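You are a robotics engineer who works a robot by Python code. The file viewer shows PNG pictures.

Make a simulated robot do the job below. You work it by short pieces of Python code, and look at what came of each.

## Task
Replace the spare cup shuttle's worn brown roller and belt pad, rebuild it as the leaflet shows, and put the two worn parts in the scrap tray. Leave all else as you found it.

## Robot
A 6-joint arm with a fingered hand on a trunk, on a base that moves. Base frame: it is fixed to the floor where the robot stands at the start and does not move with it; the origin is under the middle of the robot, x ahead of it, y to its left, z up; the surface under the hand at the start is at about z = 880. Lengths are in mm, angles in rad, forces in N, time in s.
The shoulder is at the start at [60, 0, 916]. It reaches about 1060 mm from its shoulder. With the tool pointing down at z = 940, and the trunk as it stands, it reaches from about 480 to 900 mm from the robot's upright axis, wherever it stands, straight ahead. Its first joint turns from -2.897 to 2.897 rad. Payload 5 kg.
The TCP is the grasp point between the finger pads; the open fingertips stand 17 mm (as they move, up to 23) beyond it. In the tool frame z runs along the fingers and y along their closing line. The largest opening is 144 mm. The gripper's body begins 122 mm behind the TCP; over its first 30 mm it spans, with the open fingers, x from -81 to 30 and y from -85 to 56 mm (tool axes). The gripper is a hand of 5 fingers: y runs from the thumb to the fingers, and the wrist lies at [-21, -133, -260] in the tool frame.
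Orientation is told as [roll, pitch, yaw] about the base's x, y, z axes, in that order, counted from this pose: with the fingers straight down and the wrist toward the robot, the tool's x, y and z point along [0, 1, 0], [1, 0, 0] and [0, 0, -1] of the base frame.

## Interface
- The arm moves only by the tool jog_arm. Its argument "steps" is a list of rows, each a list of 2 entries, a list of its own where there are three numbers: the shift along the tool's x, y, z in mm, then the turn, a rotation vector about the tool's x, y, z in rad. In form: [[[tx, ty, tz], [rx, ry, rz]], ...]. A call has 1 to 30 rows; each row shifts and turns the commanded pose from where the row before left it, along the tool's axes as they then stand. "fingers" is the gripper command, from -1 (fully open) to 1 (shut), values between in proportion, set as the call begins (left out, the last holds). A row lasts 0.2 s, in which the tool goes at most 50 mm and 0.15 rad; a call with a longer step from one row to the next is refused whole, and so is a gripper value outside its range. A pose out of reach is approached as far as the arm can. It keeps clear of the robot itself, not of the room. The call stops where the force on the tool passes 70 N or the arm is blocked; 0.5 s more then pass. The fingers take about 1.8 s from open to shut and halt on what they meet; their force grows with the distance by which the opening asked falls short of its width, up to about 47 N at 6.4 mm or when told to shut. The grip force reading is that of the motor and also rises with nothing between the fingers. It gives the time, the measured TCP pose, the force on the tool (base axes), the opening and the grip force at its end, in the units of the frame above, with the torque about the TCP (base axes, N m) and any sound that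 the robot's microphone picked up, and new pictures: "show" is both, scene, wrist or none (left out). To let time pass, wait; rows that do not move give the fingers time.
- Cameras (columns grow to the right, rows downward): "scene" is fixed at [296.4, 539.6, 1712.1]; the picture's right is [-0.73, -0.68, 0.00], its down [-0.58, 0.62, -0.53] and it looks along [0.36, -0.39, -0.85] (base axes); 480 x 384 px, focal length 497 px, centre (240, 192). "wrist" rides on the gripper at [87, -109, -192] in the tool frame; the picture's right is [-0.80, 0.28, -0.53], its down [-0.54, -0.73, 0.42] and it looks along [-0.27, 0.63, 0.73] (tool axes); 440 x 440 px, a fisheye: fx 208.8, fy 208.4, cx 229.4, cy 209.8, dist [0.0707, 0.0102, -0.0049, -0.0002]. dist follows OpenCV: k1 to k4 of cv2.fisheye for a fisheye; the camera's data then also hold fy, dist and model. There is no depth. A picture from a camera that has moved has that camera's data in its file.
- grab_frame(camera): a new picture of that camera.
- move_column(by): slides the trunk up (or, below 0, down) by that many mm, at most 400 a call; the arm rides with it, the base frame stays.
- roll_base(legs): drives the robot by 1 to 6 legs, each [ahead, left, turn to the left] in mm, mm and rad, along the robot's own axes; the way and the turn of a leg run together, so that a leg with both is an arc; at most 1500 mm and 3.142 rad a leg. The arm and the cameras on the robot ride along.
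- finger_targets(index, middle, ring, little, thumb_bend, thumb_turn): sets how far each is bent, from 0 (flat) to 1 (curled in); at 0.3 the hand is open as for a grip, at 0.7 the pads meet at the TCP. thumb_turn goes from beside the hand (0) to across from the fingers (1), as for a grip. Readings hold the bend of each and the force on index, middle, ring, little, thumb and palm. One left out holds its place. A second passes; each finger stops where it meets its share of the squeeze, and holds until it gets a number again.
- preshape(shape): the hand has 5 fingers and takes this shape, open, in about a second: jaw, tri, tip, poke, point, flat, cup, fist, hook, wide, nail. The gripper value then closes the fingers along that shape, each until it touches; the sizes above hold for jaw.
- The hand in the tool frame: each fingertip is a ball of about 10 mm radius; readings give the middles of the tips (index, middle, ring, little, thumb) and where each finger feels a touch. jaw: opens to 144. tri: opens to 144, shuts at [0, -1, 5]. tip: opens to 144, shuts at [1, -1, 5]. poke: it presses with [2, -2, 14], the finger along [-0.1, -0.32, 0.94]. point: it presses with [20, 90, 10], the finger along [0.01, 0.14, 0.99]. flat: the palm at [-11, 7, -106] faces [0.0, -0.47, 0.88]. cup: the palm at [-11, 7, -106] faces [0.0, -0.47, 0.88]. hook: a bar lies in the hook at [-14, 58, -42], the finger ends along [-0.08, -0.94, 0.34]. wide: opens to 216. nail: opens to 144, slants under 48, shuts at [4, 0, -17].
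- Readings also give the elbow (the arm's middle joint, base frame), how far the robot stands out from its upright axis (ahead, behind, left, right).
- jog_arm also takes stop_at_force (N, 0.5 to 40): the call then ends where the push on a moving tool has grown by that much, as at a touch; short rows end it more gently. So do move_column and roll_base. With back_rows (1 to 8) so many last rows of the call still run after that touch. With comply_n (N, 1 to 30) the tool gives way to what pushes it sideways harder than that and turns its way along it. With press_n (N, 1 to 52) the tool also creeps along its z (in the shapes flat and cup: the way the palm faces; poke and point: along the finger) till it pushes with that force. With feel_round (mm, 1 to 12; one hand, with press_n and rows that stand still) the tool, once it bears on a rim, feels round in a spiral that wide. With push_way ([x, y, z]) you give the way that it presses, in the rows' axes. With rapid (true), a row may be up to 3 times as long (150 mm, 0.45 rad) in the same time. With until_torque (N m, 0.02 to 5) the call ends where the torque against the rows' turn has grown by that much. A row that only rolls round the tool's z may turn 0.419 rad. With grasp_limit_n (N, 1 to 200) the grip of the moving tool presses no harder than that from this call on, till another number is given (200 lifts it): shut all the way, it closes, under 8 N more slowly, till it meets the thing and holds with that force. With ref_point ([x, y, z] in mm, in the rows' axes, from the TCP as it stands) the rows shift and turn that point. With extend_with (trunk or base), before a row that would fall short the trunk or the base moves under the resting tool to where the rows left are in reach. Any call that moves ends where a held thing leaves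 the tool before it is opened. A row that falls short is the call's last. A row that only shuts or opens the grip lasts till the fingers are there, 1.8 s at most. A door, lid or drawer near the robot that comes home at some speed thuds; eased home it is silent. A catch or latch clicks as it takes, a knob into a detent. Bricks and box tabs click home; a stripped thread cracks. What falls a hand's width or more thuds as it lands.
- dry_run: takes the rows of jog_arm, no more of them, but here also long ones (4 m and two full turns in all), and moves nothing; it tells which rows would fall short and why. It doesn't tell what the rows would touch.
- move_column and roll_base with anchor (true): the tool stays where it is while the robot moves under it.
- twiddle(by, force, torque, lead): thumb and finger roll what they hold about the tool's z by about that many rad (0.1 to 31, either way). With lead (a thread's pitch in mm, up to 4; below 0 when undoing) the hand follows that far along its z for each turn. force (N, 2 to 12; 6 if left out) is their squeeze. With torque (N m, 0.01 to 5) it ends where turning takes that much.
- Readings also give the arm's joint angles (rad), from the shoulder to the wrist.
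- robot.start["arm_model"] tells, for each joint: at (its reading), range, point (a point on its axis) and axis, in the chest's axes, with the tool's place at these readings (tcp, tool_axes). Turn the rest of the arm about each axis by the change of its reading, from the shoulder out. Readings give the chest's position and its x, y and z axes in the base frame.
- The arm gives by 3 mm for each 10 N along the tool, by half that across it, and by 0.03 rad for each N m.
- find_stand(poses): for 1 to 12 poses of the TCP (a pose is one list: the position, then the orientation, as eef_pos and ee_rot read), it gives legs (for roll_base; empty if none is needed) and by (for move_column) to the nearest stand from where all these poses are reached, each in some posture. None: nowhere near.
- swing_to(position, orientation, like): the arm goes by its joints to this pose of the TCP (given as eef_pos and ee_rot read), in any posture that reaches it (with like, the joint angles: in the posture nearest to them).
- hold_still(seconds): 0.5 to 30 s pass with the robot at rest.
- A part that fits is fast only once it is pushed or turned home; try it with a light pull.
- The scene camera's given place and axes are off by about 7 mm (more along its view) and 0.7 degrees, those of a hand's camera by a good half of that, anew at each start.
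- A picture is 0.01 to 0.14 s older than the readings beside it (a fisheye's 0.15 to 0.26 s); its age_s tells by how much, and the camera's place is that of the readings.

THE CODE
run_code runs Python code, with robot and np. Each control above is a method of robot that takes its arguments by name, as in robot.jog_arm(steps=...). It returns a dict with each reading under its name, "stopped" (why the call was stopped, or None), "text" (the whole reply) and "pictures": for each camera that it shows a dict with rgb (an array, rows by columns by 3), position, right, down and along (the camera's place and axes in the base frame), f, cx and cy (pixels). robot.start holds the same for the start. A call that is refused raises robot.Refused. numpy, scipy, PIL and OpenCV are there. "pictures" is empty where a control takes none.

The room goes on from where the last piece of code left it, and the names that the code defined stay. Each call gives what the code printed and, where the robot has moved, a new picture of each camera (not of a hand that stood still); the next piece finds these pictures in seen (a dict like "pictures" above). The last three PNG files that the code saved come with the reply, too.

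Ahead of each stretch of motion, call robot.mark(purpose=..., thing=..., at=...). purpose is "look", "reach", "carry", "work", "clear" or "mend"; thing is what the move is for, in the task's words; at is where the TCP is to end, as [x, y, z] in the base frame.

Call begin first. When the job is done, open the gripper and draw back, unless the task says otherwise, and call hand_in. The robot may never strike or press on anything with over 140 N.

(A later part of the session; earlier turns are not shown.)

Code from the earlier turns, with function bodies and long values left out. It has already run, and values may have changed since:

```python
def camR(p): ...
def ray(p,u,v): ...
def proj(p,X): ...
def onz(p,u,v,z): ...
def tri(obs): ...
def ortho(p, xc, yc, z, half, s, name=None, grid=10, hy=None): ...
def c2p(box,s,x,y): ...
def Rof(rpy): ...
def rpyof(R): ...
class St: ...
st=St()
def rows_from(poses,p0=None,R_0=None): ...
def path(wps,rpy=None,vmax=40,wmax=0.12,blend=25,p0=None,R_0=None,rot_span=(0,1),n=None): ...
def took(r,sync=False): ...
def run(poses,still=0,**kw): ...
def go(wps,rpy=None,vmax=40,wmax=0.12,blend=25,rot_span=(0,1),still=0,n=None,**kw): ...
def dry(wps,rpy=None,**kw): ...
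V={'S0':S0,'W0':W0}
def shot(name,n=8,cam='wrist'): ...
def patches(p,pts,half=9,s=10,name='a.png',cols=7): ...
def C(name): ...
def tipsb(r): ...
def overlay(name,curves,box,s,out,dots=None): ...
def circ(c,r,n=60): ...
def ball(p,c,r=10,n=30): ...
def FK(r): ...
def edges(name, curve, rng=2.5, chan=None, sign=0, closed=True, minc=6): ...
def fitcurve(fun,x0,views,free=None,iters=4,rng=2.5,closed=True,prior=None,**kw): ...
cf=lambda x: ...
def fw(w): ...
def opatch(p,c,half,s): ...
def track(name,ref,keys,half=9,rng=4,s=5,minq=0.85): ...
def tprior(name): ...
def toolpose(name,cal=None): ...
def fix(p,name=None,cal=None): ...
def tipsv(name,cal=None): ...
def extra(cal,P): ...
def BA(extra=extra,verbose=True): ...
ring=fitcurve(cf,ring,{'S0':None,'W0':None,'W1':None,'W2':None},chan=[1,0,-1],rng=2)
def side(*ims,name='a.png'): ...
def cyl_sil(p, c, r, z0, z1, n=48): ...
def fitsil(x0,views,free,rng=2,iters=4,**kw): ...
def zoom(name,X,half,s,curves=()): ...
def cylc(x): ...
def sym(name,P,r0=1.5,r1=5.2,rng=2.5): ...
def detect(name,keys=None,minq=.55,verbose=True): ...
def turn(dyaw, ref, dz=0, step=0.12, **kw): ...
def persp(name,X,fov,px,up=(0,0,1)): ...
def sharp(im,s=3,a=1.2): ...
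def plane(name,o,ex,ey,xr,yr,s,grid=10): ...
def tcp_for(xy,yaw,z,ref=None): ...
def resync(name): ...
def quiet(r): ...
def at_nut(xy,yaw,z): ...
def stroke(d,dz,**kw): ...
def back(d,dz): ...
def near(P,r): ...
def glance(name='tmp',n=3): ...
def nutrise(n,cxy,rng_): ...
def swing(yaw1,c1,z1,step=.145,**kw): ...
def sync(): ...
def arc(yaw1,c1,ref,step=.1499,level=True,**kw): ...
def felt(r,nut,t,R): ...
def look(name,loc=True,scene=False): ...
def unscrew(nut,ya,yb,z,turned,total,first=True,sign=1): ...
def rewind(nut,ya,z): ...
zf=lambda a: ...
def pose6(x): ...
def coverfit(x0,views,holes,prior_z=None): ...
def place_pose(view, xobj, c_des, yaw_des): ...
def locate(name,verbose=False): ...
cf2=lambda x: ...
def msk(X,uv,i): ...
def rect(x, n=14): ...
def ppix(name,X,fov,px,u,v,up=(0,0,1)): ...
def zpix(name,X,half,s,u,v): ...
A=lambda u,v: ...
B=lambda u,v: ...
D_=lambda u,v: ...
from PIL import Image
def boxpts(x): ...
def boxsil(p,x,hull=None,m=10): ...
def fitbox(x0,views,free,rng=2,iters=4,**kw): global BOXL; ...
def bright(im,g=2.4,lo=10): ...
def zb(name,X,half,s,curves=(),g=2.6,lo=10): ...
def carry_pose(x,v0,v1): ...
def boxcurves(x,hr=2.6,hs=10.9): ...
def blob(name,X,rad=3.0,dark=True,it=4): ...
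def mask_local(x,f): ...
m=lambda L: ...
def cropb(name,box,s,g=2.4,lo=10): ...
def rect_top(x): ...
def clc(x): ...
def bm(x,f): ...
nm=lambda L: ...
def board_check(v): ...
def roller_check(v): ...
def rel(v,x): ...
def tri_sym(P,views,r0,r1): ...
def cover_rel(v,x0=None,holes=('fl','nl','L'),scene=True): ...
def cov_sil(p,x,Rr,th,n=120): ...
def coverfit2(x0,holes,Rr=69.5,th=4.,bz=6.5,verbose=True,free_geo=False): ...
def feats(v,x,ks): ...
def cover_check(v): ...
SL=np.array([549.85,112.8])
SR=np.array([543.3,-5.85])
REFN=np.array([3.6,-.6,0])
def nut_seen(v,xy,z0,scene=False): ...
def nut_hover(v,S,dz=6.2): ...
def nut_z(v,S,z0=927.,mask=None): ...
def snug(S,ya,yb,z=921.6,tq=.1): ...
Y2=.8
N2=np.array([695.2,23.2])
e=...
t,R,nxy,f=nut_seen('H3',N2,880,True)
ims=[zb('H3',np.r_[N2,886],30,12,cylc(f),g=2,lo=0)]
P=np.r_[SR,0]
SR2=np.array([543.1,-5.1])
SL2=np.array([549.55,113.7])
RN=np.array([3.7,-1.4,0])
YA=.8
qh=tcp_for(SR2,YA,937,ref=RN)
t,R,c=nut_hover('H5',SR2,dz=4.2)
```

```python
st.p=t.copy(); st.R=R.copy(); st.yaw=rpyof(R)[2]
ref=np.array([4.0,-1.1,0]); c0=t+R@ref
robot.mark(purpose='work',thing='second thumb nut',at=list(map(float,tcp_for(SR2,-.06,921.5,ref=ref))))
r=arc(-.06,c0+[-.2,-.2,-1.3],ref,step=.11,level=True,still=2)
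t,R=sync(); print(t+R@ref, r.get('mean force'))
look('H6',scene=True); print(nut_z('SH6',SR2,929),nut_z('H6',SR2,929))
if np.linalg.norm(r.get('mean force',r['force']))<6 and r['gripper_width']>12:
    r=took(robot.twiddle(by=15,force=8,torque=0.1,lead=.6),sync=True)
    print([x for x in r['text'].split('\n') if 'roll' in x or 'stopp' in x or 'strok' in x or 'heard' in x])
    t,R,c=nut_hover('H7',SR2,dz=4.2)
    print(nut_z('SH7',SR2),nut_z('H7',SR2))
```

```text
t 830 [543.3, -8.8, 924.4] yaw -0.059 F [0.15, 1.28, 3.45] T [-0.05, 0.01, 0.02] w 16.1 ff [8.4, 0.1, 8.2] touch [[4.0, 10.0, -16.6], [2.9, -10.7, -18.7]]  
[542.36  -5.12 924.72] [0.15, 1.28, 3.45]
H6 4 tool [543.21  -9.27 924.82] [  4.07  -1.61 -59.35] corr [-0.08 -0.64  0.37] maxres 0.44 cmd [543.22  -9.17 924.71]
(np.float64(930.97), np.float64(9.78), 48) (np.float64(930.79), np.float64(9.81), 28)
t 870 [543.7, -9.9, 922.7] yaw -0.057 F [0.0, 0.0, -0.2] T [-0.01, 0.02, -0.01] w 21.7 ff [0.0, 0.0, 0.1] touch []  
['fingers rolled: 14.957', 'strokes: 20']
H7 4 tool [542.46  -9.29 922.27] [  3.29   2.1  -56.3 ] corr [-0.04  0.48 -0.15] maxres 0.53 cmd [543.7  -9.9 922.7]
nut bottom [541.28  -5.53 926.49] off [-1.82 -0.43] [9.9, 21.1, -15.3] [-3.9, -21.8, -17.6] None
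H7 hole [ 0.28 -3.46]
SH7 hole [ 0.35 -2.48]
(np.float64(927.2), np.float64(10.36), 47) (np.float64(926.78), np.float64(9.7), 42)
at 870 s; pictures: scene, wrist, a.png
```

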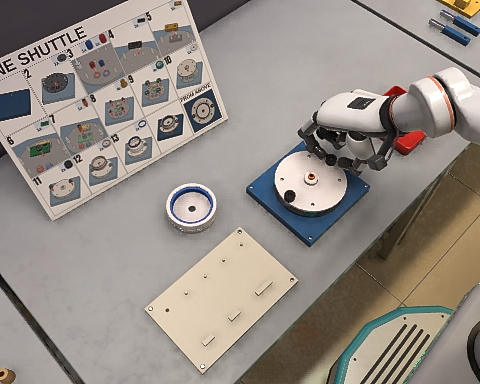

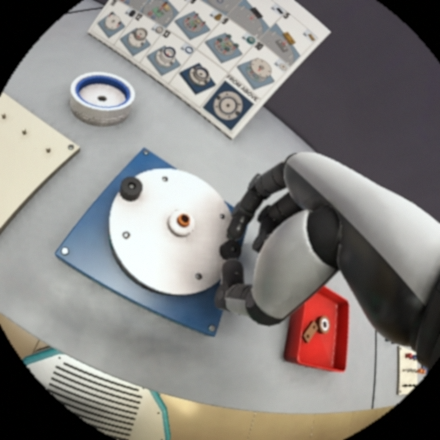

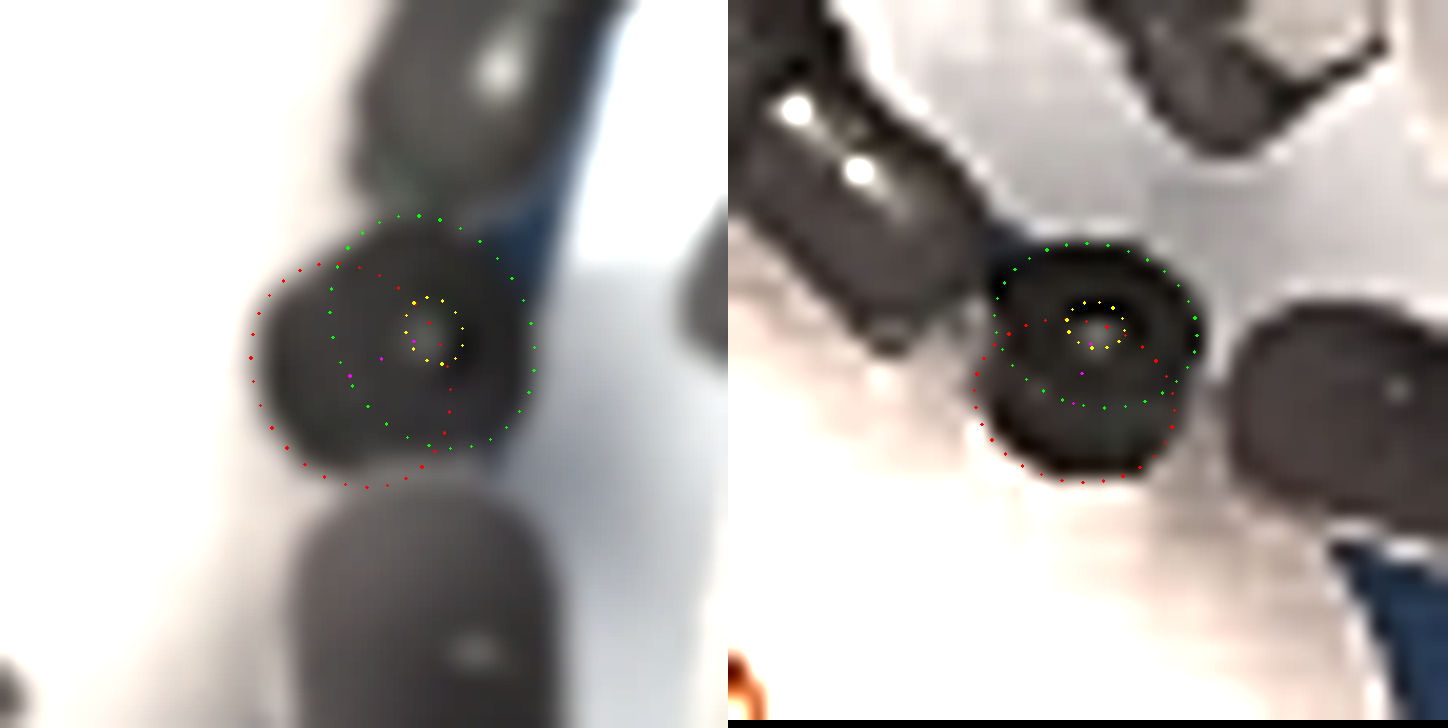

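```python
st.p=t.copy(); st.R=R.copy()
r=go([t+[.7,.3,.3]],n=1)
r=took(robot.twiddle(by=13,force=10,torque=0.04,lead=.1),sync=True)
print([x for x in r['text'].split('\n') if 'roll' in x or 'stopp' in x or 'strok' in x or 'heard' in x])
t,R,c=nut_hover('H8',SR2,dz=4.2)
print(nut_z('SH8',SR2),nut_z('H8',SR2),nut_z('SWi',SR2),nut_z('SH8',SL2),nut_z('H8',SL2))
```

```text
t 871 [544.5, -9.8, 922.0] yaw -0.057 F [0.0, -0.2, 0.3] T [-0.03, -0.01, 0.01] w 25.0 ff [0.0, 0.0, 0.1] touch []  
t 882 [543.0, -8.5, 922.9] yaw -0.059 F [-0.31, -0.04, 0.07] T [-0.01, -0.03, -0.01] w 24.1 ff [0.1, 0.1, 0.0] touch []  the twist at the wrist rose to the torque asked for
['fingers rolled: 2.827', 'strokes: 4', 'stopped: the twist at the wrist rose to the torque asked for']
H8 4 tool [543.07  -8.74 922.48] [ -0.51   2.33 -60.11] corr [-0.05 -0.35 -0.46] maxres 1.04 cmd [543.   -8.5 922.9]
nut bottom [541.91  -4.96 926.68] off [-1.19  0.14] [4.3, 21.8, -15.9] [2.7, -25.2, -18.0] None
H8 hole [ 1.1  -3.33]
SH8 hole [ 0.76 -1.81]
(np.float64(926.84), np.float64(10.14), 47) (np.float64(927.38), np.float64(9.76), 34) (np.float64(927.32), np.float64(9.87), 43) (np.float64(926.99), np.float64(9.96), 48) (np.float64(926.42), np.float64(9.97), 48)
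at 882 s; pictures: scene, wrist, a.png
```

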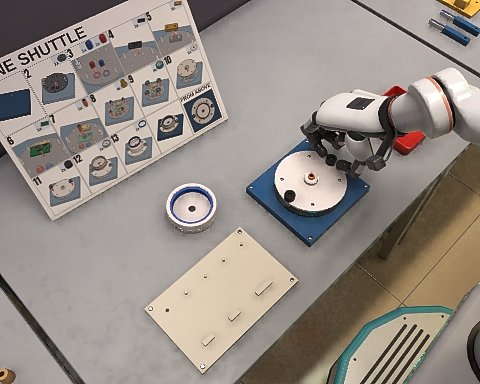

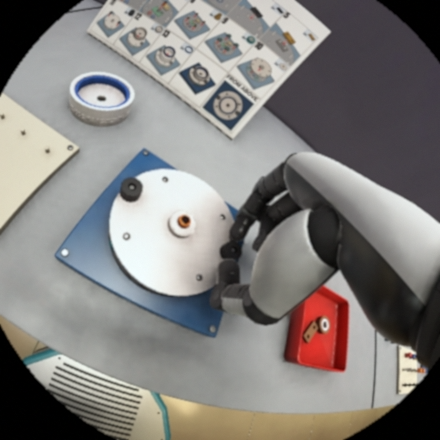

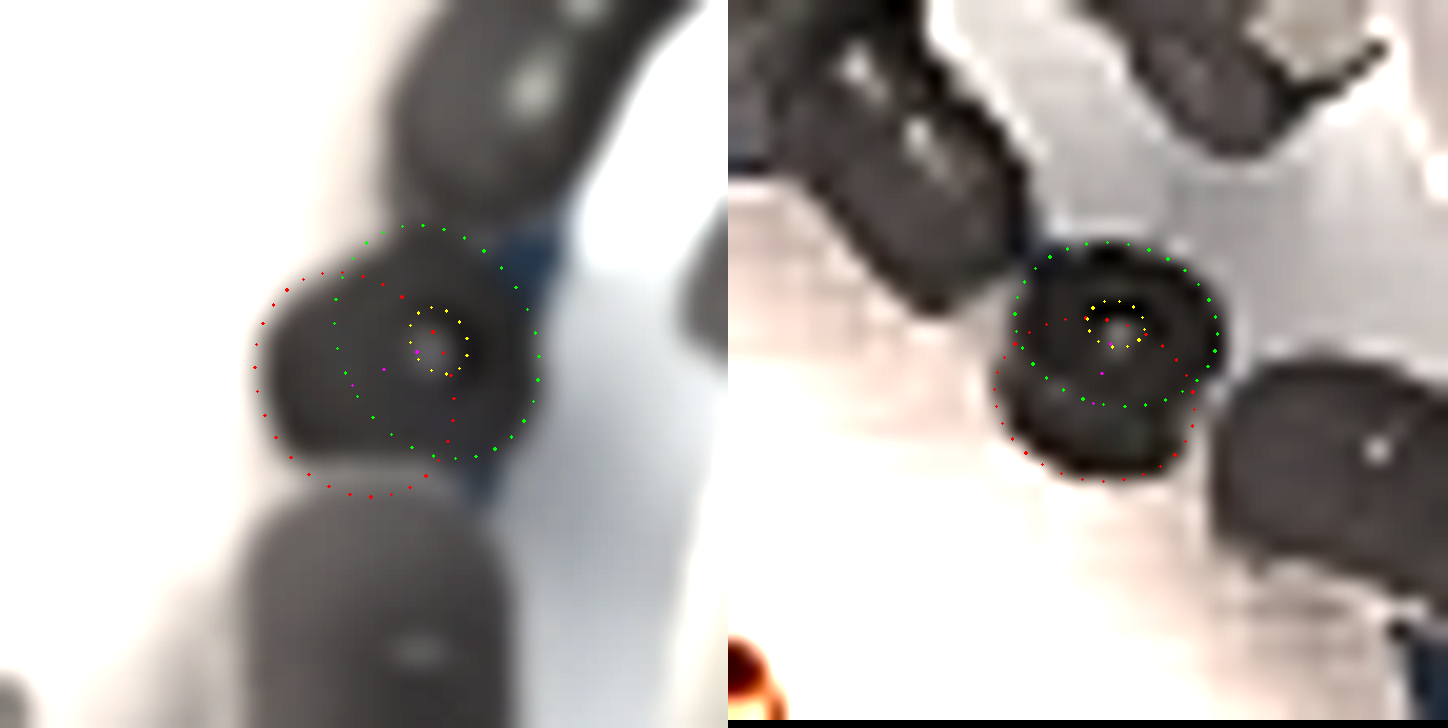

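```python
st.p=t.copy(); st.R=R.copy(); st.yaw=rpyof(R)[2]
S=np.array([543.15,-5.7]); RN=np.array([3.9,-1.0,0])
r=go([tcp_for(S,st.yaw,922.0,ref=RN)],n=1)
r=run([],still=2,fingers=1,grasp_limit_n=12)
t,R=sync(); ref=felt(r,S,t,R); c=t+R@ref; y0=r['ee_rot'][2]; print('ref',ref,'c',c)
r=arc(-1.1,c,ref,step=.06,level=False,until_torque=.1)
print('turned',r['ee_rot'][2]-y0,r['fingertips'][0],r['fingertips'][4])
t,R,c=nut_hover('H9',S,dz=4.2)
print(nut_z('H9',S))
```

```text
t 883 [544.7, -9.8, 921.2] yaw -0.059 F [0.0, -0.5, 0.2] T [-0.02, -0.01, -0.02] w 27.0 ff [0.1, 0.1, 0.1] touch []  
t 885 [544.6, -10.1, 921.3] yaw -0.061 F [0.07, -0.22, 0.3] T [0.0, 0.04, -0.09] w 15.1 ff [9.8, 0.0, 10.0] touch [[6.0, 8.9, -16.3], [2.7, -12.4, -16.2]]  
ref [ 4.32 -1.29  0.  ] c [543.36  -6.1  922.05]
t 887 [541.3, -12.1, 921.9] yaw -0.51 F [-0.6, -3.3, 0.5] T [0.09, 0.01, 0.09] w 14.1 ff [9.4, 0.1, 10.0] touch [[6.2, 8.1, -16.7], [3.9, -11.5, -16.5]]  stopped in row 9: the torque grew by the amount asked; the commanded pose is now the measured one
turned -0.449 [4.3, 16.0, -16.1] [2.4, -20.4, -18.4]
H9 5 tool [542.38 -11.56 922.07] [   9.38    1.96 -510.31] corr [0.78 0.25 0.04] maxres 0.53 cmd [541.3 -12.1 921.9]
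nut bottom [543.4   -7.7  926.31] off [ 0.25 -2.  ] [4.3, 16.0, -16.1] [2.4, -20.4, -18.4] [[6.2, 8.1, -16.7], None, None, None, [3.9, -11.5, -16.5]]
H9 hole [ 1.06 -3.83]
SH9 hole [ 0.91 -9.56]
(np.float64(925.23), np.float64(9.78), 33)
at 887 s; pictures: scene, wrist, a.png
```

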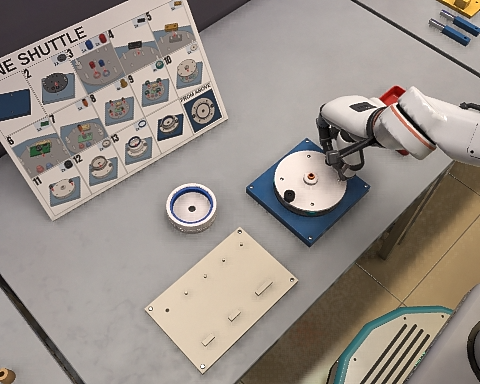

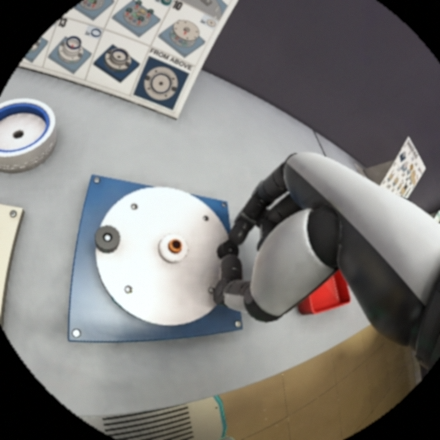

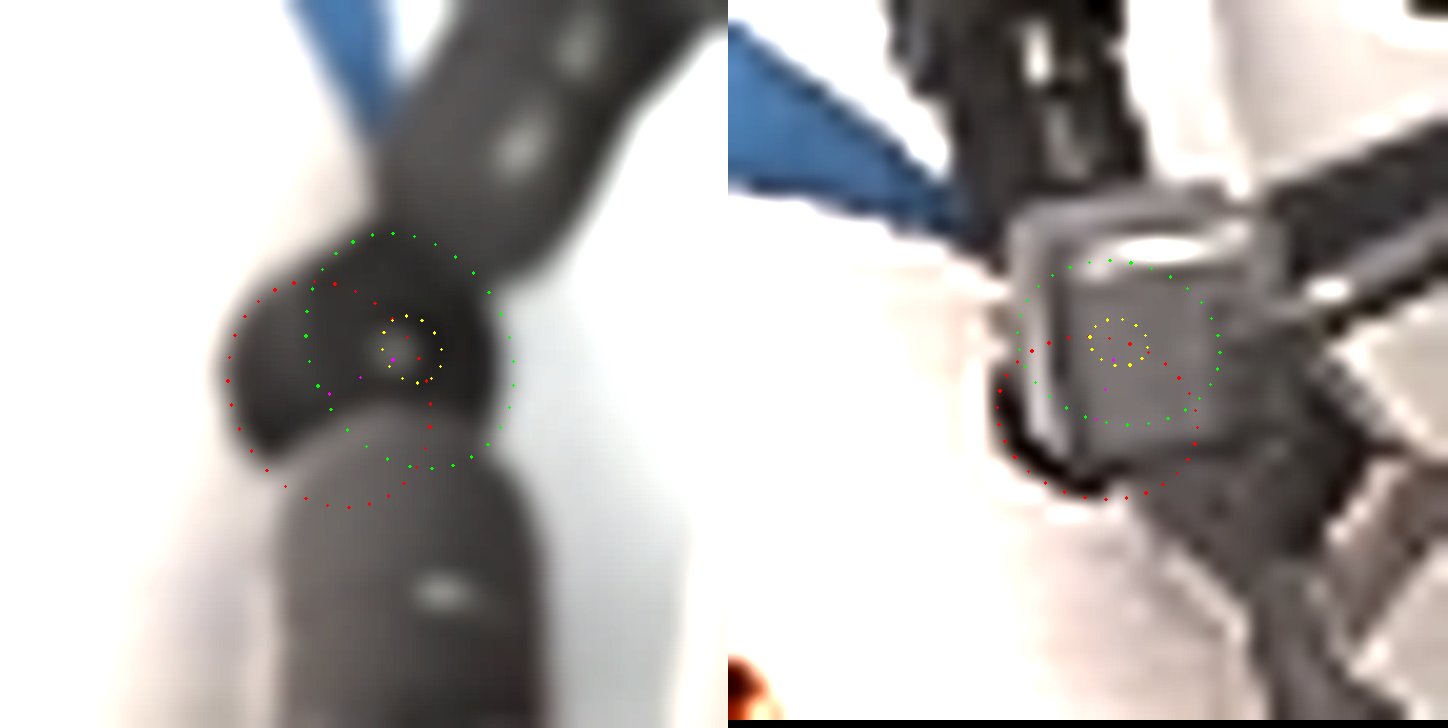

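```python
r=took(robot.hold_still(seconds=.5))
print(ring)
for v in ['W3','W4','W5','W6','W7','W8','W9','Wa','Wb','Wc','Wd','We','Wf','Wg','Wh','Wi','Wr','Ws','Wt','Wu','Wv','Ww','Wx']:
    t,Rr=toolpose(v); rr=V[v]['r']; print(v,round(rr['time_s']),t,rpyof(Rr).round(3),rr['gripper_width'],rr['fingertips'][0],rr['fingertips'][1],rr['fingertips'][4],[q for q in rr.get('touch',[]) if q],rr['force'],rr['ft_torque'])
for i,l in enumerate(st.log[:45]): print(i,l['time_s'],l['eef_pos'],l['ee_rot'],l['gripper_width'],l.get('mean force',l['force']),l['ft_torque'],l.get('heard',''),(l.get('stopped') or '')[:50])
```

```text
, 45.2, 4.7], [2.0, -46.7, 4.1]] [-3.3, -1.4, -3.8] [0.01, 0.0, 0.05]
W7 16 [550.95 113.57 961.79] [ 0.    0.   -0.05] 43.6 [1.1, 31.0, 5.9] [-11.4, -5.1, -67.1] [-0.1, -34.2, 4.6] [] [0.0, 0.1, 0.4] [-0.01, 0.01, 0.0]
W8 18 [550.3  113.79 943.89] [ 0.    0.   -0.05] 30.3 [-0.1, 24.9, 6.1] [-11.9, -4.9, -65.9] [-0.3, -26.9, 3.5] [] [0.3, -0.4, 0.5] [-0.01, 0.02, 0.0]
W9 20 [550.31 112.61 943.4 ] [-0.01 -0.01 -0.06] 28.8 [-0.1, 24.9, 6.1] [-11.9, -4.9, -65.9] [-0.3, -26.9, 3.5] [[4.4, 26.8, 17.8], [1.7, -30.8, 18.2]] [-1.2, 0.4, 5.2] [0.02, -0.08, 0.04]
Wa 67 [550.34 113.61 954.95] [ 0.02 -0.01 -0.18] 0.0 [3.4, 5.3, 6.2] [-13.6, -4.5, -66.9] [0.1, -12.6, 4.9] [] [0.1, 0.0, 0.6] [-0.04, 0.0, 0.03]
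Wb 69 [550.83 114.06 955.1 ] [ 0.03 -0.01 -0.18] 131.8 [0.1, 78.8, 3.9] [-13.6, -4.5, -66.9] [-0.5, -77.2, 4.1] [] [-0.1, -0.8, -0.5] [-0.03, 0.02, 0.0]
Wc 73 [549.94 113.3  946.99] [-0.   -0.   -0.06] 33.3 [3.3, 24.8, -15.5] [-11.6, -5.7, -66.5] [2.5, -28.6, -18.0] [] [0.9, -0.3, 0.6] [-0.04, 0.01, 0.01]
Wd 75 [551.79 109.26 924.74] [-0.   -0.01 -0.06] 32.4 [2.6, 27.2, -15.6] [-12.4, -5.2, -67.3] [2.7, -27.3, -17.7] [[-14.8, 18.1, -32.7]] [-0.8, 0.9, 2.4] [-0.05, -0.1, 0.02]
We 80 [545.56  53.49 983.81] [-0.   0.  -1.6] 139.6 [11.0, 80.5, 4.9] [-13.0, 75.5, 6.3] [0.0, -81.9, 3.1] [] [0.2, 0.2, 0.7] [-0.02, 0.05, -0.04]
Wf 83 [546.65  52.36 956.78] [-0.  -0.  -1.6] 85.8 [12.0, 50.4, 5.1] [-12.4, 50.9, 5.8] [0.0, -56.4, 4.9] [[11.6, 44.0, 6.6], [-9.5, 44.6, 5.6], [0.3, -47.3, 5.3]] [-0.5, -1.3, -0.3] [-0.02, 0.01, 0.03]
Wg 86 [547.88  52.2  956.55] [-0.01  0.01 -1.1 ] 85.3 [12.0, 50.4, 5.1] [-12.8, 49.2, 5.8] [-0.2, -56.8, 4.6] [[11.1, 43.9, 6.5], [-9.7, 43.1, 4.8], [1.2, -49.3, 5.5]] [-0.2, -0.1, -3.2] [0.04, 0.02, -0.09]
Wh 89 [548.76  52.99 958.64] [ 0. -0. -0.] 85.2 [12.5, 51.3, 5.6] [-12.3, 49.8, 6.6] [-0.2, -56.8, 4.6] [[12.7, 43.7, 6.0], [-10.0, 43.0, 5.8], [-0.2, -49.2, 5.0]] [1.9, 1.1, 0.1] [0.04, -0.05, -0.08]
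Wi 92 [547.77  55.74 962.13] [ 0.  -0.   1.7] 85.1 [13.3, 49.8, 5.7] [-13.0, 49.8, 6.4] [-0.2, -56.8, 4.6] [[12.2, 43.0, 5.6], [-10.8, 42.9, 6.5], [1.1, -49.5, 5.3]] [-1.2, 1.0, 1.4] [0.04, 0.02, 0.0]
Wr 202 [546.96 110.39 922.78] [-0.    0.   -1.15] 29.7 [3.3, 24.4, -16.2] [-13.3, -5.9, -67.0] [3.2, -26.4, -17.9] [] [0.0, 1.7, -0.3] [0.03, 0.02, -0.07]
Ws 249 [547.68 115.35 923.77] [-0.    0.01 -2.11] 29.0 [3.0, 25.4, -15.9] [-12.6, -5.0, -66.9] [3.1, -25.5, -18.6] [] [0.1, -0.5, -0.2] [-0.01, -0.02, -0.02]
Wt 354 [546.21 113.95 925.51] [ 0.   -0.   -2.05] 28.2 [3.1, 24.3, -16.4] [-11.8, -4.7, -67.5] [2.6, -25.3, -17.0] [] [0.0, 1.2, -0.4] [0.01, 0.02, -0.01]
Wu 355 [546.56 114.67 925.04] [ 0.   -0.   -2.05] 15.1 [3.8, 17.0, -15.9] [-12.4, -4.6, -74.7] [3.2, -19.6, -19.1] [[4.3, 9.6, -16.6], [2.7, -10.7, -18.4]] [0.1, -1.2, 0.3] [-0.04, 0.04, -0.02]
Wv 357 [547.56 115.26 936.56] [ 0.   -0.   -2.05] 14.4 [3.8, 17.0, -15.9] [-11.6, -3.8, -83.1] [3.1, -20.2, -18.2] [[4.0, 9.4, -15.6], [3.1, -10.6, -18.3]] [-0.9, -0.1, 0.0] [-0.02, 0.01, -0.05]
Ww 361 [677.37 101.66 873.38] [ 0.    0.   -1.15] 14.8 [4.1, 16.4, -16.5] [-11.6, -3.8, -83.1] [3.1, -20.2, -18.2] [[3.9, 9.5, -16.3], [3.2, -11.4, -18.3]] [0.2, -0.4, 1.4] [-0.05, -0.01, 0.01]
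Wx 365 [541.35  -7.36 938.03] [-0.   -0.   -1.15] 32.6 [2.6, 26.2, -15.7] [-12.8, -6.1, -67.8] [3.2, -26.8, -18.2] [] [0.4, -0.2, -0.1] [-0.03, -0.01, -0.01]
0 0.9 [460.2, -122.2, 1006.1] [-0.002, -0.002, -0.002] 142.4 [0.2, 0.3, -0.9] [-0.03, 0.02, 0.01]  
1 3.4 [556.2, 60.5, 1005.1] [-0.002, 0.0, -0.002] 142.4 [-0.9, 0.5, 0.0] [0.02, -0.04, 0.0]  
2 4.7 [546.3, 54.9, 956.1] [-0.002, 0.0, -0.001] 111.9 [0.1, -0.2, 0.9] [-0.02, -0.01, 0.01]  
3 5.6 [547.4, 53.2, 950.5] [-0.002, 0.0, -0.002] 100.4 [0.7, -0.3, 0.3] [-0.04, -0.03, 0.03]  
4 6.7 [546.9, 53.2, 950.5] [-0.002, 0.0, -0.002] 87.3 [0.14, 0.07, -0.08] [-0.03, 0.09, -0.01]  
5 7.8 [547.7, 51.8, 963.9] [-0.002, 0.0, -0.002] 85.1 [-0.1, -0.1, -7.1] [0.02, 0.01, 0.03]  
6 9.2 [546.6, 53.1, 951.7] [-0.003, 0.003, 0.0] 85.0 [-1.28, 0.05, -6.58] [0.04, -0.01, 0.05]  
7 10.2 [546.7, 53.0, 951.3] [-0.003, 0.001, 0.0] 85.1 [-2.15, -1.77, -3.44] [0.01, 0.0, 0.05]  
8 12.1 [547.3, 51.9, 950.2] [-0.003, 0.001, -0.001] 113.2 [-0.48, -0.33, -1.12] [0.05, 0.0, 0.0]  
9 13.8 [549.9, 112.6, 984.5] [0.001, 0.005, -0.051] 112.1 [-0.5, -0.9, 0.1] [-0.02, 0.03, 0.01]  
10 14.7 [549.6, 112.8, 984.9] [0.003, 0.005, -0.051] 137.3 [0.5, -0.9, -0.1] [-0.03, -0.02, 0.05]  
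11 16.4 [551.3, 112.7, 962.2] [0.003, 0.004, -0.052] 43.6 [0.0, 0.1, 0.4] [-0.01, 0.01, 0.0]  
12 17.4 [550.1, 113.1, 945.7] [0.003, 0.004, -0.052] 30.0 [-0.1, 0.7, 0.8] [0.0, 0.01, 0.04]  
13 18.5 [550.4, 113.1, 944.2] [0.003, 0.004, -0.052] 30.3 [0.3, -0.4, 0.5] [-0.01, 0.02, 0.0]  stopped in row 3: the force on the tool changed by
14 20.0 [550.9, 112.6, 944.0] [-0.004, -0.005, -0.059] 28.8 [0.03, 0.02, 4.9] [0.02, -0.08, 0.04]  
15 20.6 [550.6, 113.1, 943.9] [-0.006, -0.004, -0.059] 29.0 [0.1, 0.9, 1.0] [0.0, 0.0, 0.0]  
16 67.1 [550.8, 113.5, 955.4] [0.024, -0.009, -0.176] 0.0 [0.56, -0.01, 0.58] [-0.04, 0.0, 0.03]  the grip shut on nothing
17 68.7 [550.8, 113.5, 955.2] [0.024, -0.009, -0.176] 131.8 [-0.1, -0.8, -0.5] [-0.03, 0.02, 0.0]  
18 72.9 [549.8, 113.3, 947.4] [-0.002, -0.004, -0.058] 33.3 [-0.19, 0.12, -0.08] [-0.04, 0.01, 0.01]  
19 74.0 [552.3, 109.4, 926.0] [-0.002, -0.006, -0.056] 29.2 [0.4, 0.1, 1.1] [-0.04, -0.03, 0.0]  
20 75.2 [552.9, 108.7, 925.5] [-0.002, -0.006, -0.058] 32.4 [-0.8, 0.9, 2.4] [-0.05, -0.1, 0.02]  stopped in row 3: the force on the tool changed by
21 79.0 [546.1, 53.3, 983.9] [-0.001, -0.003, -1.601] 120.8 [0.9, 0.3, -0.2] [-0.08, -0.03, -0.01]  
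22 79.9 [545.9, 53.2, 984.1] [-0.003, 0.002, -1.601] 139.6 [0.2, 0.2, 0.7] [-0.02, 0.05, -0.04]  
23 81.2 [547.3, 52.9, 957.6] [-0.003, 0.002, -1.601] 100.5 [-0.1, 4.2, 0.2] [-0.03, -0.06, -0.02]  
24 83.1 [546.1, 52.7, 956.9] [-0.003, 0.0, -1.601] 85.8 [-0.21, -1.13, -0.14] [-0.02, 0.01, 0.03]  
25 85.7 [546.6, 52.4, 957.2] [-0.005, 0.006, -1.106] 85.3 [-0.2, -0.1, -3.2] [0.04, 0.02, -0.09]  
26 88.6 [548.4, 52.8, 957.1] [-0.001, -0.001, -0.003] 85.2 [1.56, 2.11, 0.36] [0.04, -0.05, -0.08]  
27 92.4 [547.9, 55.2, 962.8] [0.0, -0.004, 1.702] 85.1 [-1.2, 1.09, 0.86] [0.04, 0.02, 0.0] pop 
28 94.3 [547.7, 55.7, 972.2] [0.0, -0.002, 1.702] 85.1 [0.2, 1.0, -1.5] [0.01, 0.02, 0.01]  
29 99.0 [686.3, 239.7, 923.8] [-0.003, 0.002, -0.004] 85.0 [-0.4, -0.7, -1.0] [0.0, -0.03, 0.0]  
30 100.9 [684.6, 241.4, 910.6] [-0.003, 0.002, -0.004] 85.0 [-0.1, -0.1, 0.5] [0.02, 0.09, 0.02]  stopped in row 6: the force on the tool changed by
31 102.4 [684.7, 241.6, 910.6] [-0.003, 0.002, -0.004] 115.7 [0.05, -0.06, 0.03] [-0.01, 0.0, 0.0]  
32 105.9 [547.8, 109.1, 966.7] [0.003, 0.0, -1.142] 115.7 [0.1, -0.6, -1.0] [0.02, 0.0, 0.02]  
33 106.8 [547.9, 109.3, 966.8] [0.003, 0.0, -1.142] 137.3 [-0.7, 0.2, -0.2] [-0.01, 0.0, -0.03]  
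34 108.9 [549.4, 106.6, 940.9] [0.003, 0.0, -1.142] 34.8 [0.6, -0.8, 0.5] [0.0, 0.01, 0.0]  
35 109.9 [546.3, 110.8, 926.7] [-0.002, 0.007, -1.149] 32.1 [0.6, 0.3, -0.1] [0.01, -0.01, -0.02]  
36 111.3 [544.9, 109.1, 921.7] [-0.002, 0.005, -1.149] 32.3 [-0.9, -0.5, 1.8] [-0.03, -0.04, -0.03]  stopped in row 4: the force on the tool changed by
37 112.2 [548.6, 111.7, 919.7] [-0.002, 0.005, -1.149] 23.6 [-0.3, 0.5, 1.8] [0.01, -0.02, 0.02]  
38 113.5 [548.5, 111.8, 919.9] [-0.002, 0.005, -1.149] 17.3 [-0.03, -0.67, 2.02] [-0.01, -0.02, 0.02]  
39 114.6 [548.6, 110.7, 920.9] [-0.002, 0.005, -1.149] 15.7 [0.54, -1.75, 1.59] [0.01, -0.02, 0.01]  
40 118.7 [555.0, 113.4, 921.6] [-0.004, 0.002, 1.05] 15.1 [-1.76, 0.4, 0.05] [-0.02, -0.03, -0.02]  
41 120.2 [555.0, 113.1, 921.8] [-0.002, 0.004, 1.05] 29.1 [-0.19, 0.43, -0.27] [0.04, 0.0, -0.01]  
42 124.1 [548.7, 112.2, 922.7] [0.0, 0.001, -1.153] 29.1 [-0.5, 0.0, 0.3] [-0.02, -0.03, 0.02]  
43 124.5 [547.2, 111.4, 921.8] [-0.002, 0.001, -1.152] 29.7 [0.6, -0.1, 1.5] [0.0, -0.02, 0.02]  
44 125.6 [546.6, 110.3, 919.9] [-0.002, 0.003, -1.152] 17.4 [0.46, -0.46, 1.03] [-0.02, 0.02, 0.02]
at 888 s; pictures: scene, wrist
```

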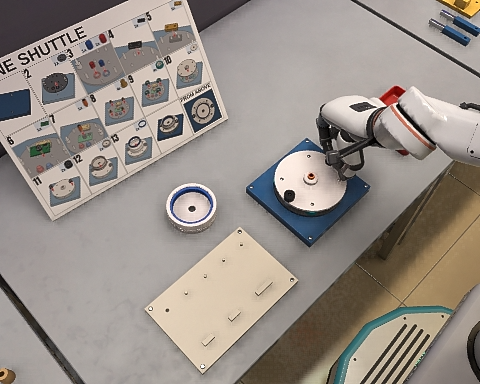

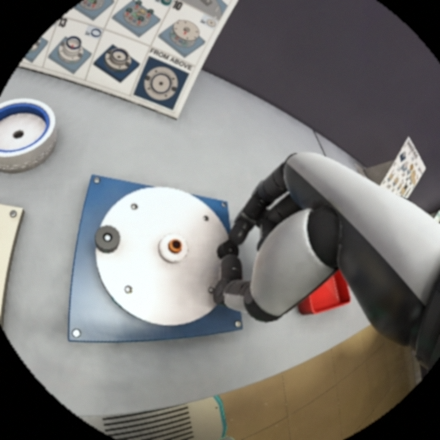

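```python
print(st.log[-1]['ft_torque'],st.log[-1].get('mean force'))
side(sharp(persp('H3',[546,54,931],.3,600),5,.8),sharp(persp('D2',[676,242.5,921],.24,600),5,.8),sharp(persp('H9',[546.5,53.6,931],.24,600),5,.8))
side(sharp(persp('F4',[800,290,905],.62,900),4,1.0),sharp(persp('F5',[800,215,905],.62,900),4,1.0),name='b.png')
side(sharp(persp('G9',[680,242,895],.45,600),5,.8),sharp(persp('G3',[680,242,895],.45,600),5,.8),sharp(persp('Wi',[547,55,945],.6,600),5,.8),name='c.png')
```

```text
[0.08, -0.02, 0.09] [-0.5, -2.93, 0.83]
at 888 s; pictures: a.png, b.png, c.png
```

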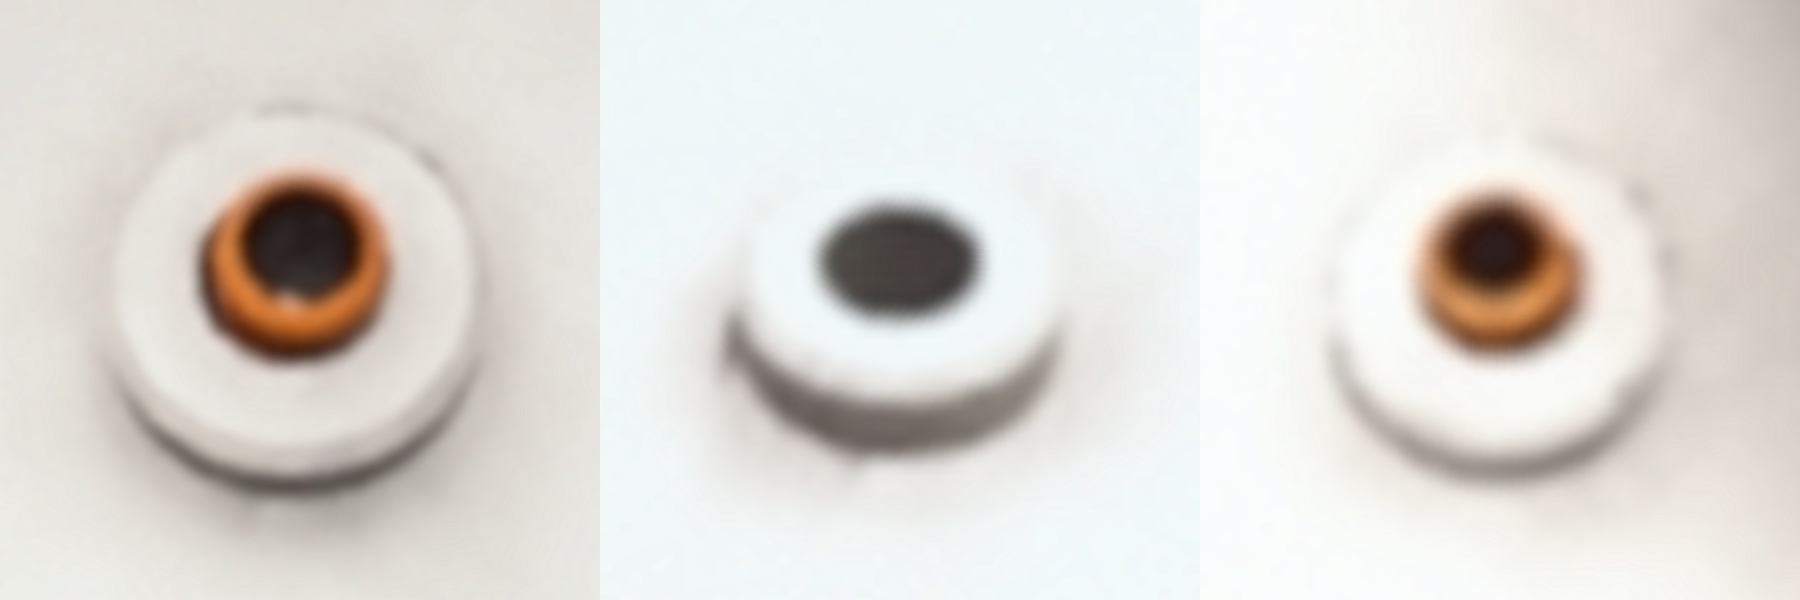

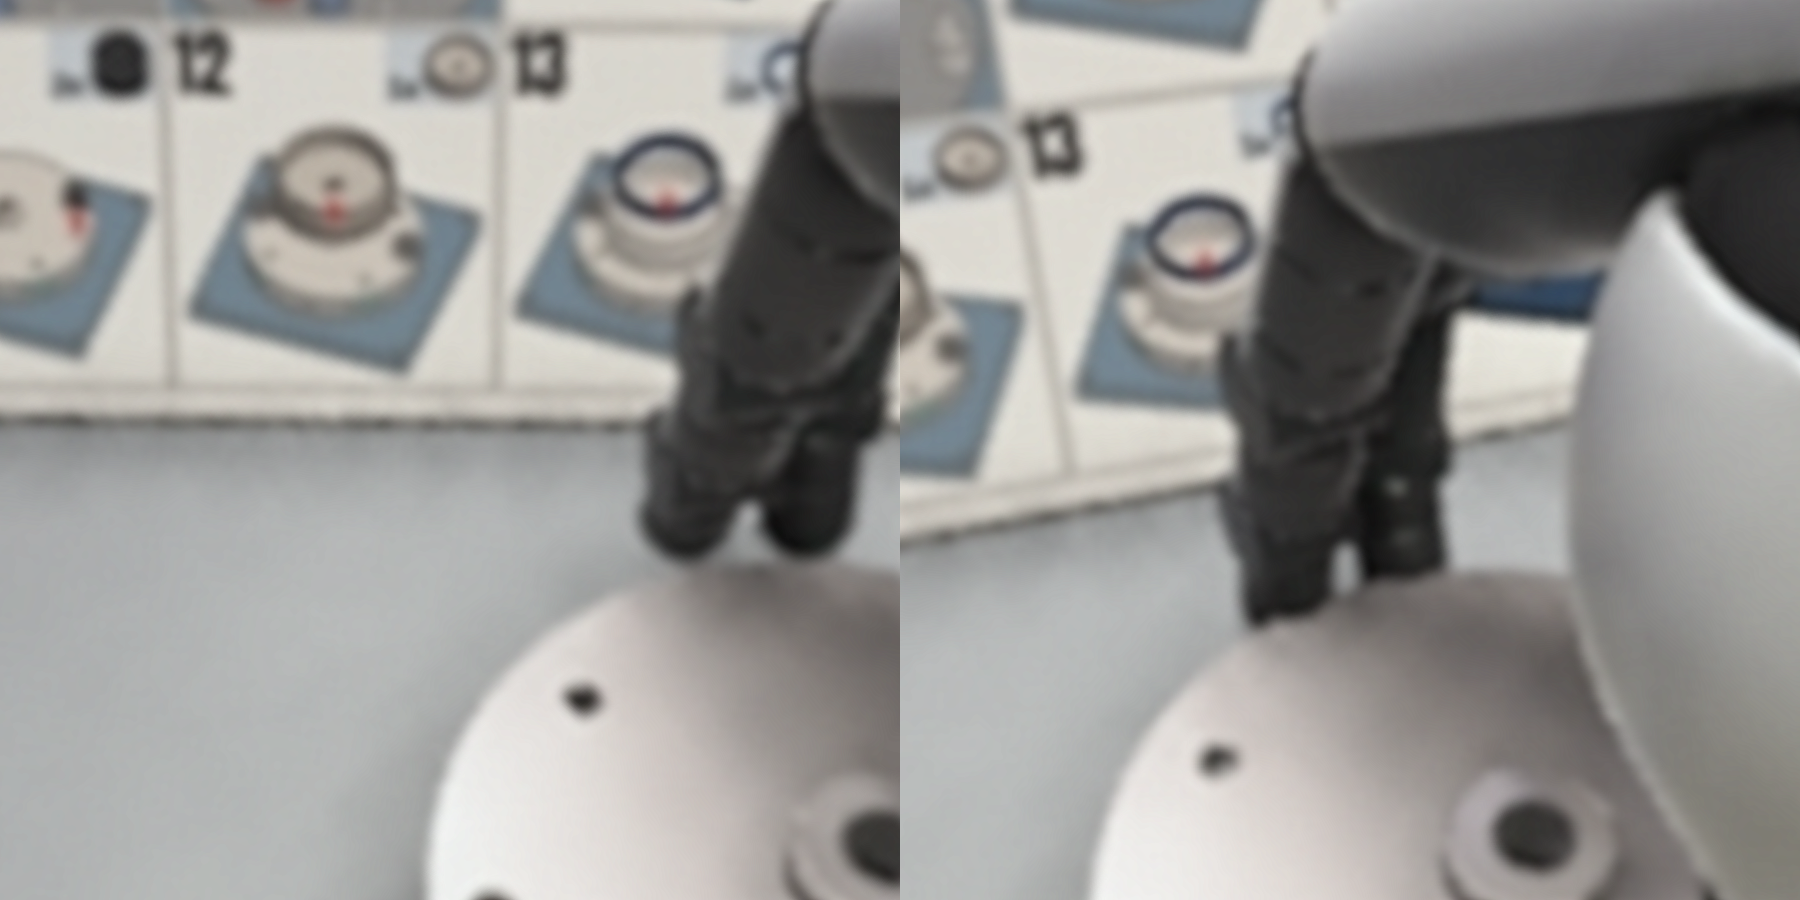

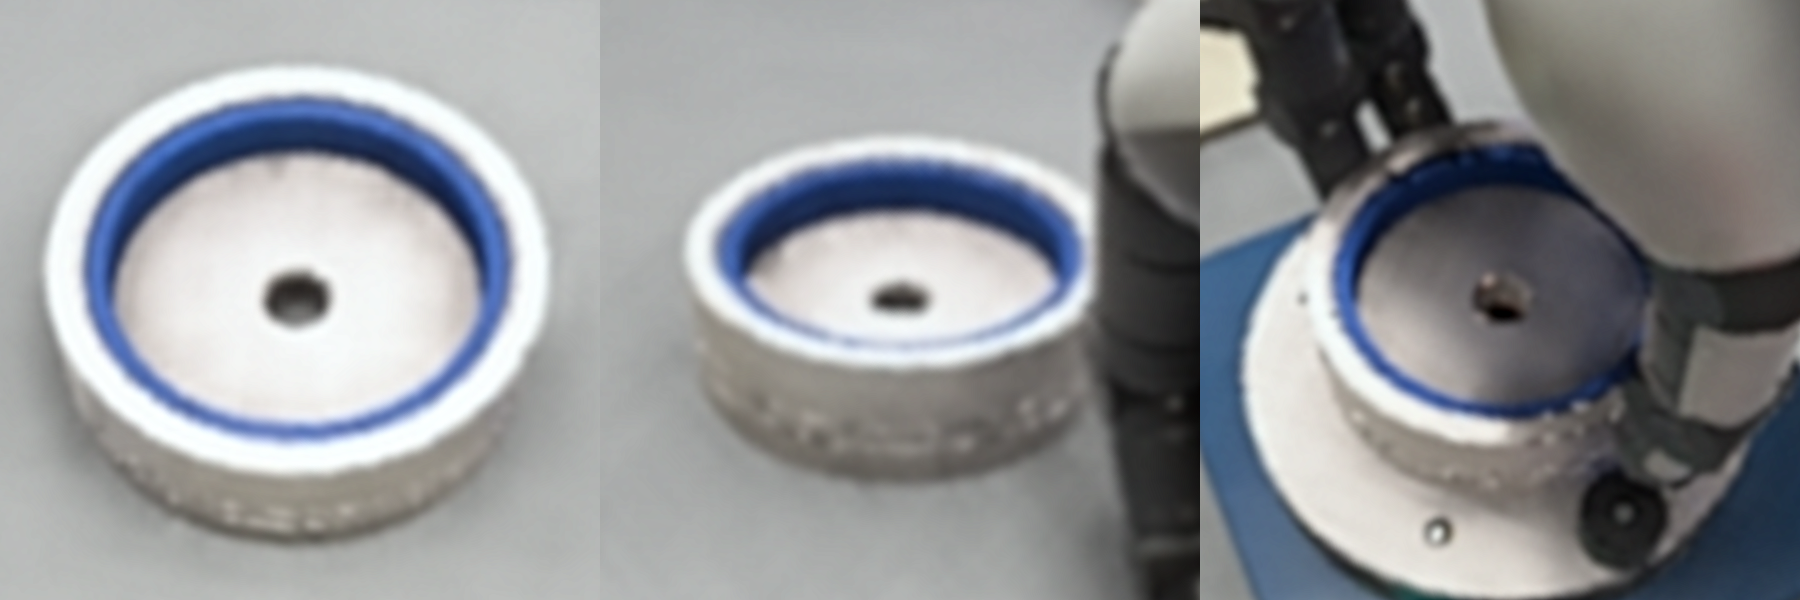

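```python
print(tri_sym([680,242.3,897],['G9','SH8','H2','G1'],3,9))
BL=[-1,0,1]
rg=fitcurve(cf,[680,242.3,908.6,40.4],{'G9':None,'SH8':None,'G1':None,'H2':None,'G7':None},free=[0,1,2,3],rng=2,chan=BL)
print(rg)
print(tri_sym([546.5,53.6,941.],['H9','SH9','H8','SH8'],2,5.5))
ns=fitsil([rg[0],rg[1],47,880,911.5],['G9','SH8','G1','H2','G7'],[0,1,2,4])
side(*[zoom(v,np.r_[rg[:2],900],h,int(500/h/2),[cf(rg)]+cylc(ns)) for v,h in [('G9',55),('SH8',35),('G1',40)]])
```

```text
(array([680.53, 242.7 , 894.79]), np.float64(0.22))
fit [680.63 242.6  908.78  40.36] n [120, 114, 120, 120, 120] mad 0.20
[680.63 242.6  908.78  40.36]
(array([546.54,  53.57, 940.48]), np.float64(0.48))
sil [680.83 242.68  46.85 880.   911.91] [46, 40, 31, 34, 31] mad 0.20
at 888 s; pictures: a.png
```

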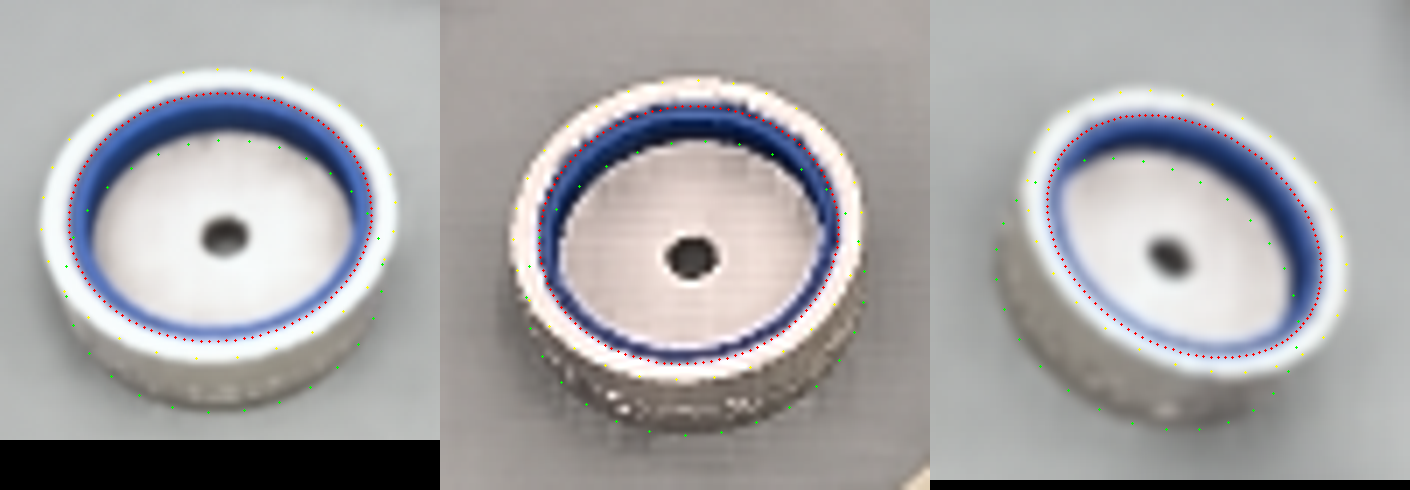

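```python
t,R=toolpose('H9'); st.p=t.copy(); st.R=R.copy()
robot.mark(purpose='clear',thing='second thumb nut',at=list(map(float,t+[0,0,40])))
r=run([],still=2,fingers=fw(30))
NS=np.array([680.65,242.6]); YN=.8; RNS=np.array([.6,-1.8,0]); q=tcp_for(NS,YN,910.4,ref=RNS)
robot.mark(purpose='reach',thing='nest',at=list(map(float,q)))
if max(r['finger forces'])<.6:
    r=go([np.r_[st.p[:2],965],np.r_[q[:2],962]],rpy=[0,0,YN],vmax=32,wmax=.14,blend=25,rot_span=(.15,.95))
    r=took(robot.preshape(shape='tri'))
    look('J1',scene=True); t,R=toolpose('J1'); print(t-q,r['fingertips'])
    print(nut_z('SJ1',SL),nut_z('SJ1',SR),nut_z('J1',SL),nut_z('J1',SR))
    side(Image.fromarray(V['J1']['rgb']).resize((800,800),Image.LANCZOS),sharp(persp('J1',[546.5,53.6,926],.7,800),4,.7))
```

```text
t 889 [543.5, -10.6, 922.0] yaw -0.51 F [-0.04, -1.02, 0.3] T [0.0, 0.0, -0.02] w 31.2 ff [0.0, 0.0, 0.1] touch []  
t 893 [683.4, 246.1, 960.7] yaw 0.806 F [-0.2, 0.3, -0.1] T [-0.02, -0.02, 0.01] w 31.1 ff [0.0, 0.1, 0.1] touch []  
t 894 [683.4, 246.3, 960.6] yaw 0.802 F [-0.7, 0.1, 0.6] T [0.02, -0.03, 0.01] w 135.5 ff [0.0, 0.0, 0.0] touch []  
J1 6 tool [682.57 246.56 960.  ] [  3.7    3.91 801.62] corr [-0.2  -0.34 -0.27] maxres 1.11 cmd [682.33 243.47 962.  ]
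[ 0.24  3.09 49.6 ] [[11.8, 76.8, 5.9], [-13.3, 76.1, 7.8], [-34.7, -9.7, -78.5], [-52.3, -10.5, -87.9], [1.4, -80.8, 2.9]]
(np.float64(926.0), np.float64(9.86), 48) (np.float64(926.12), np.float64(10.13), 47) (np.float64(925.33), np.float64(9.9), 48) (np.float64(927.0), np.float64(9.75), 0)
at 894 s; pictures: scene, wrist, a.png
```

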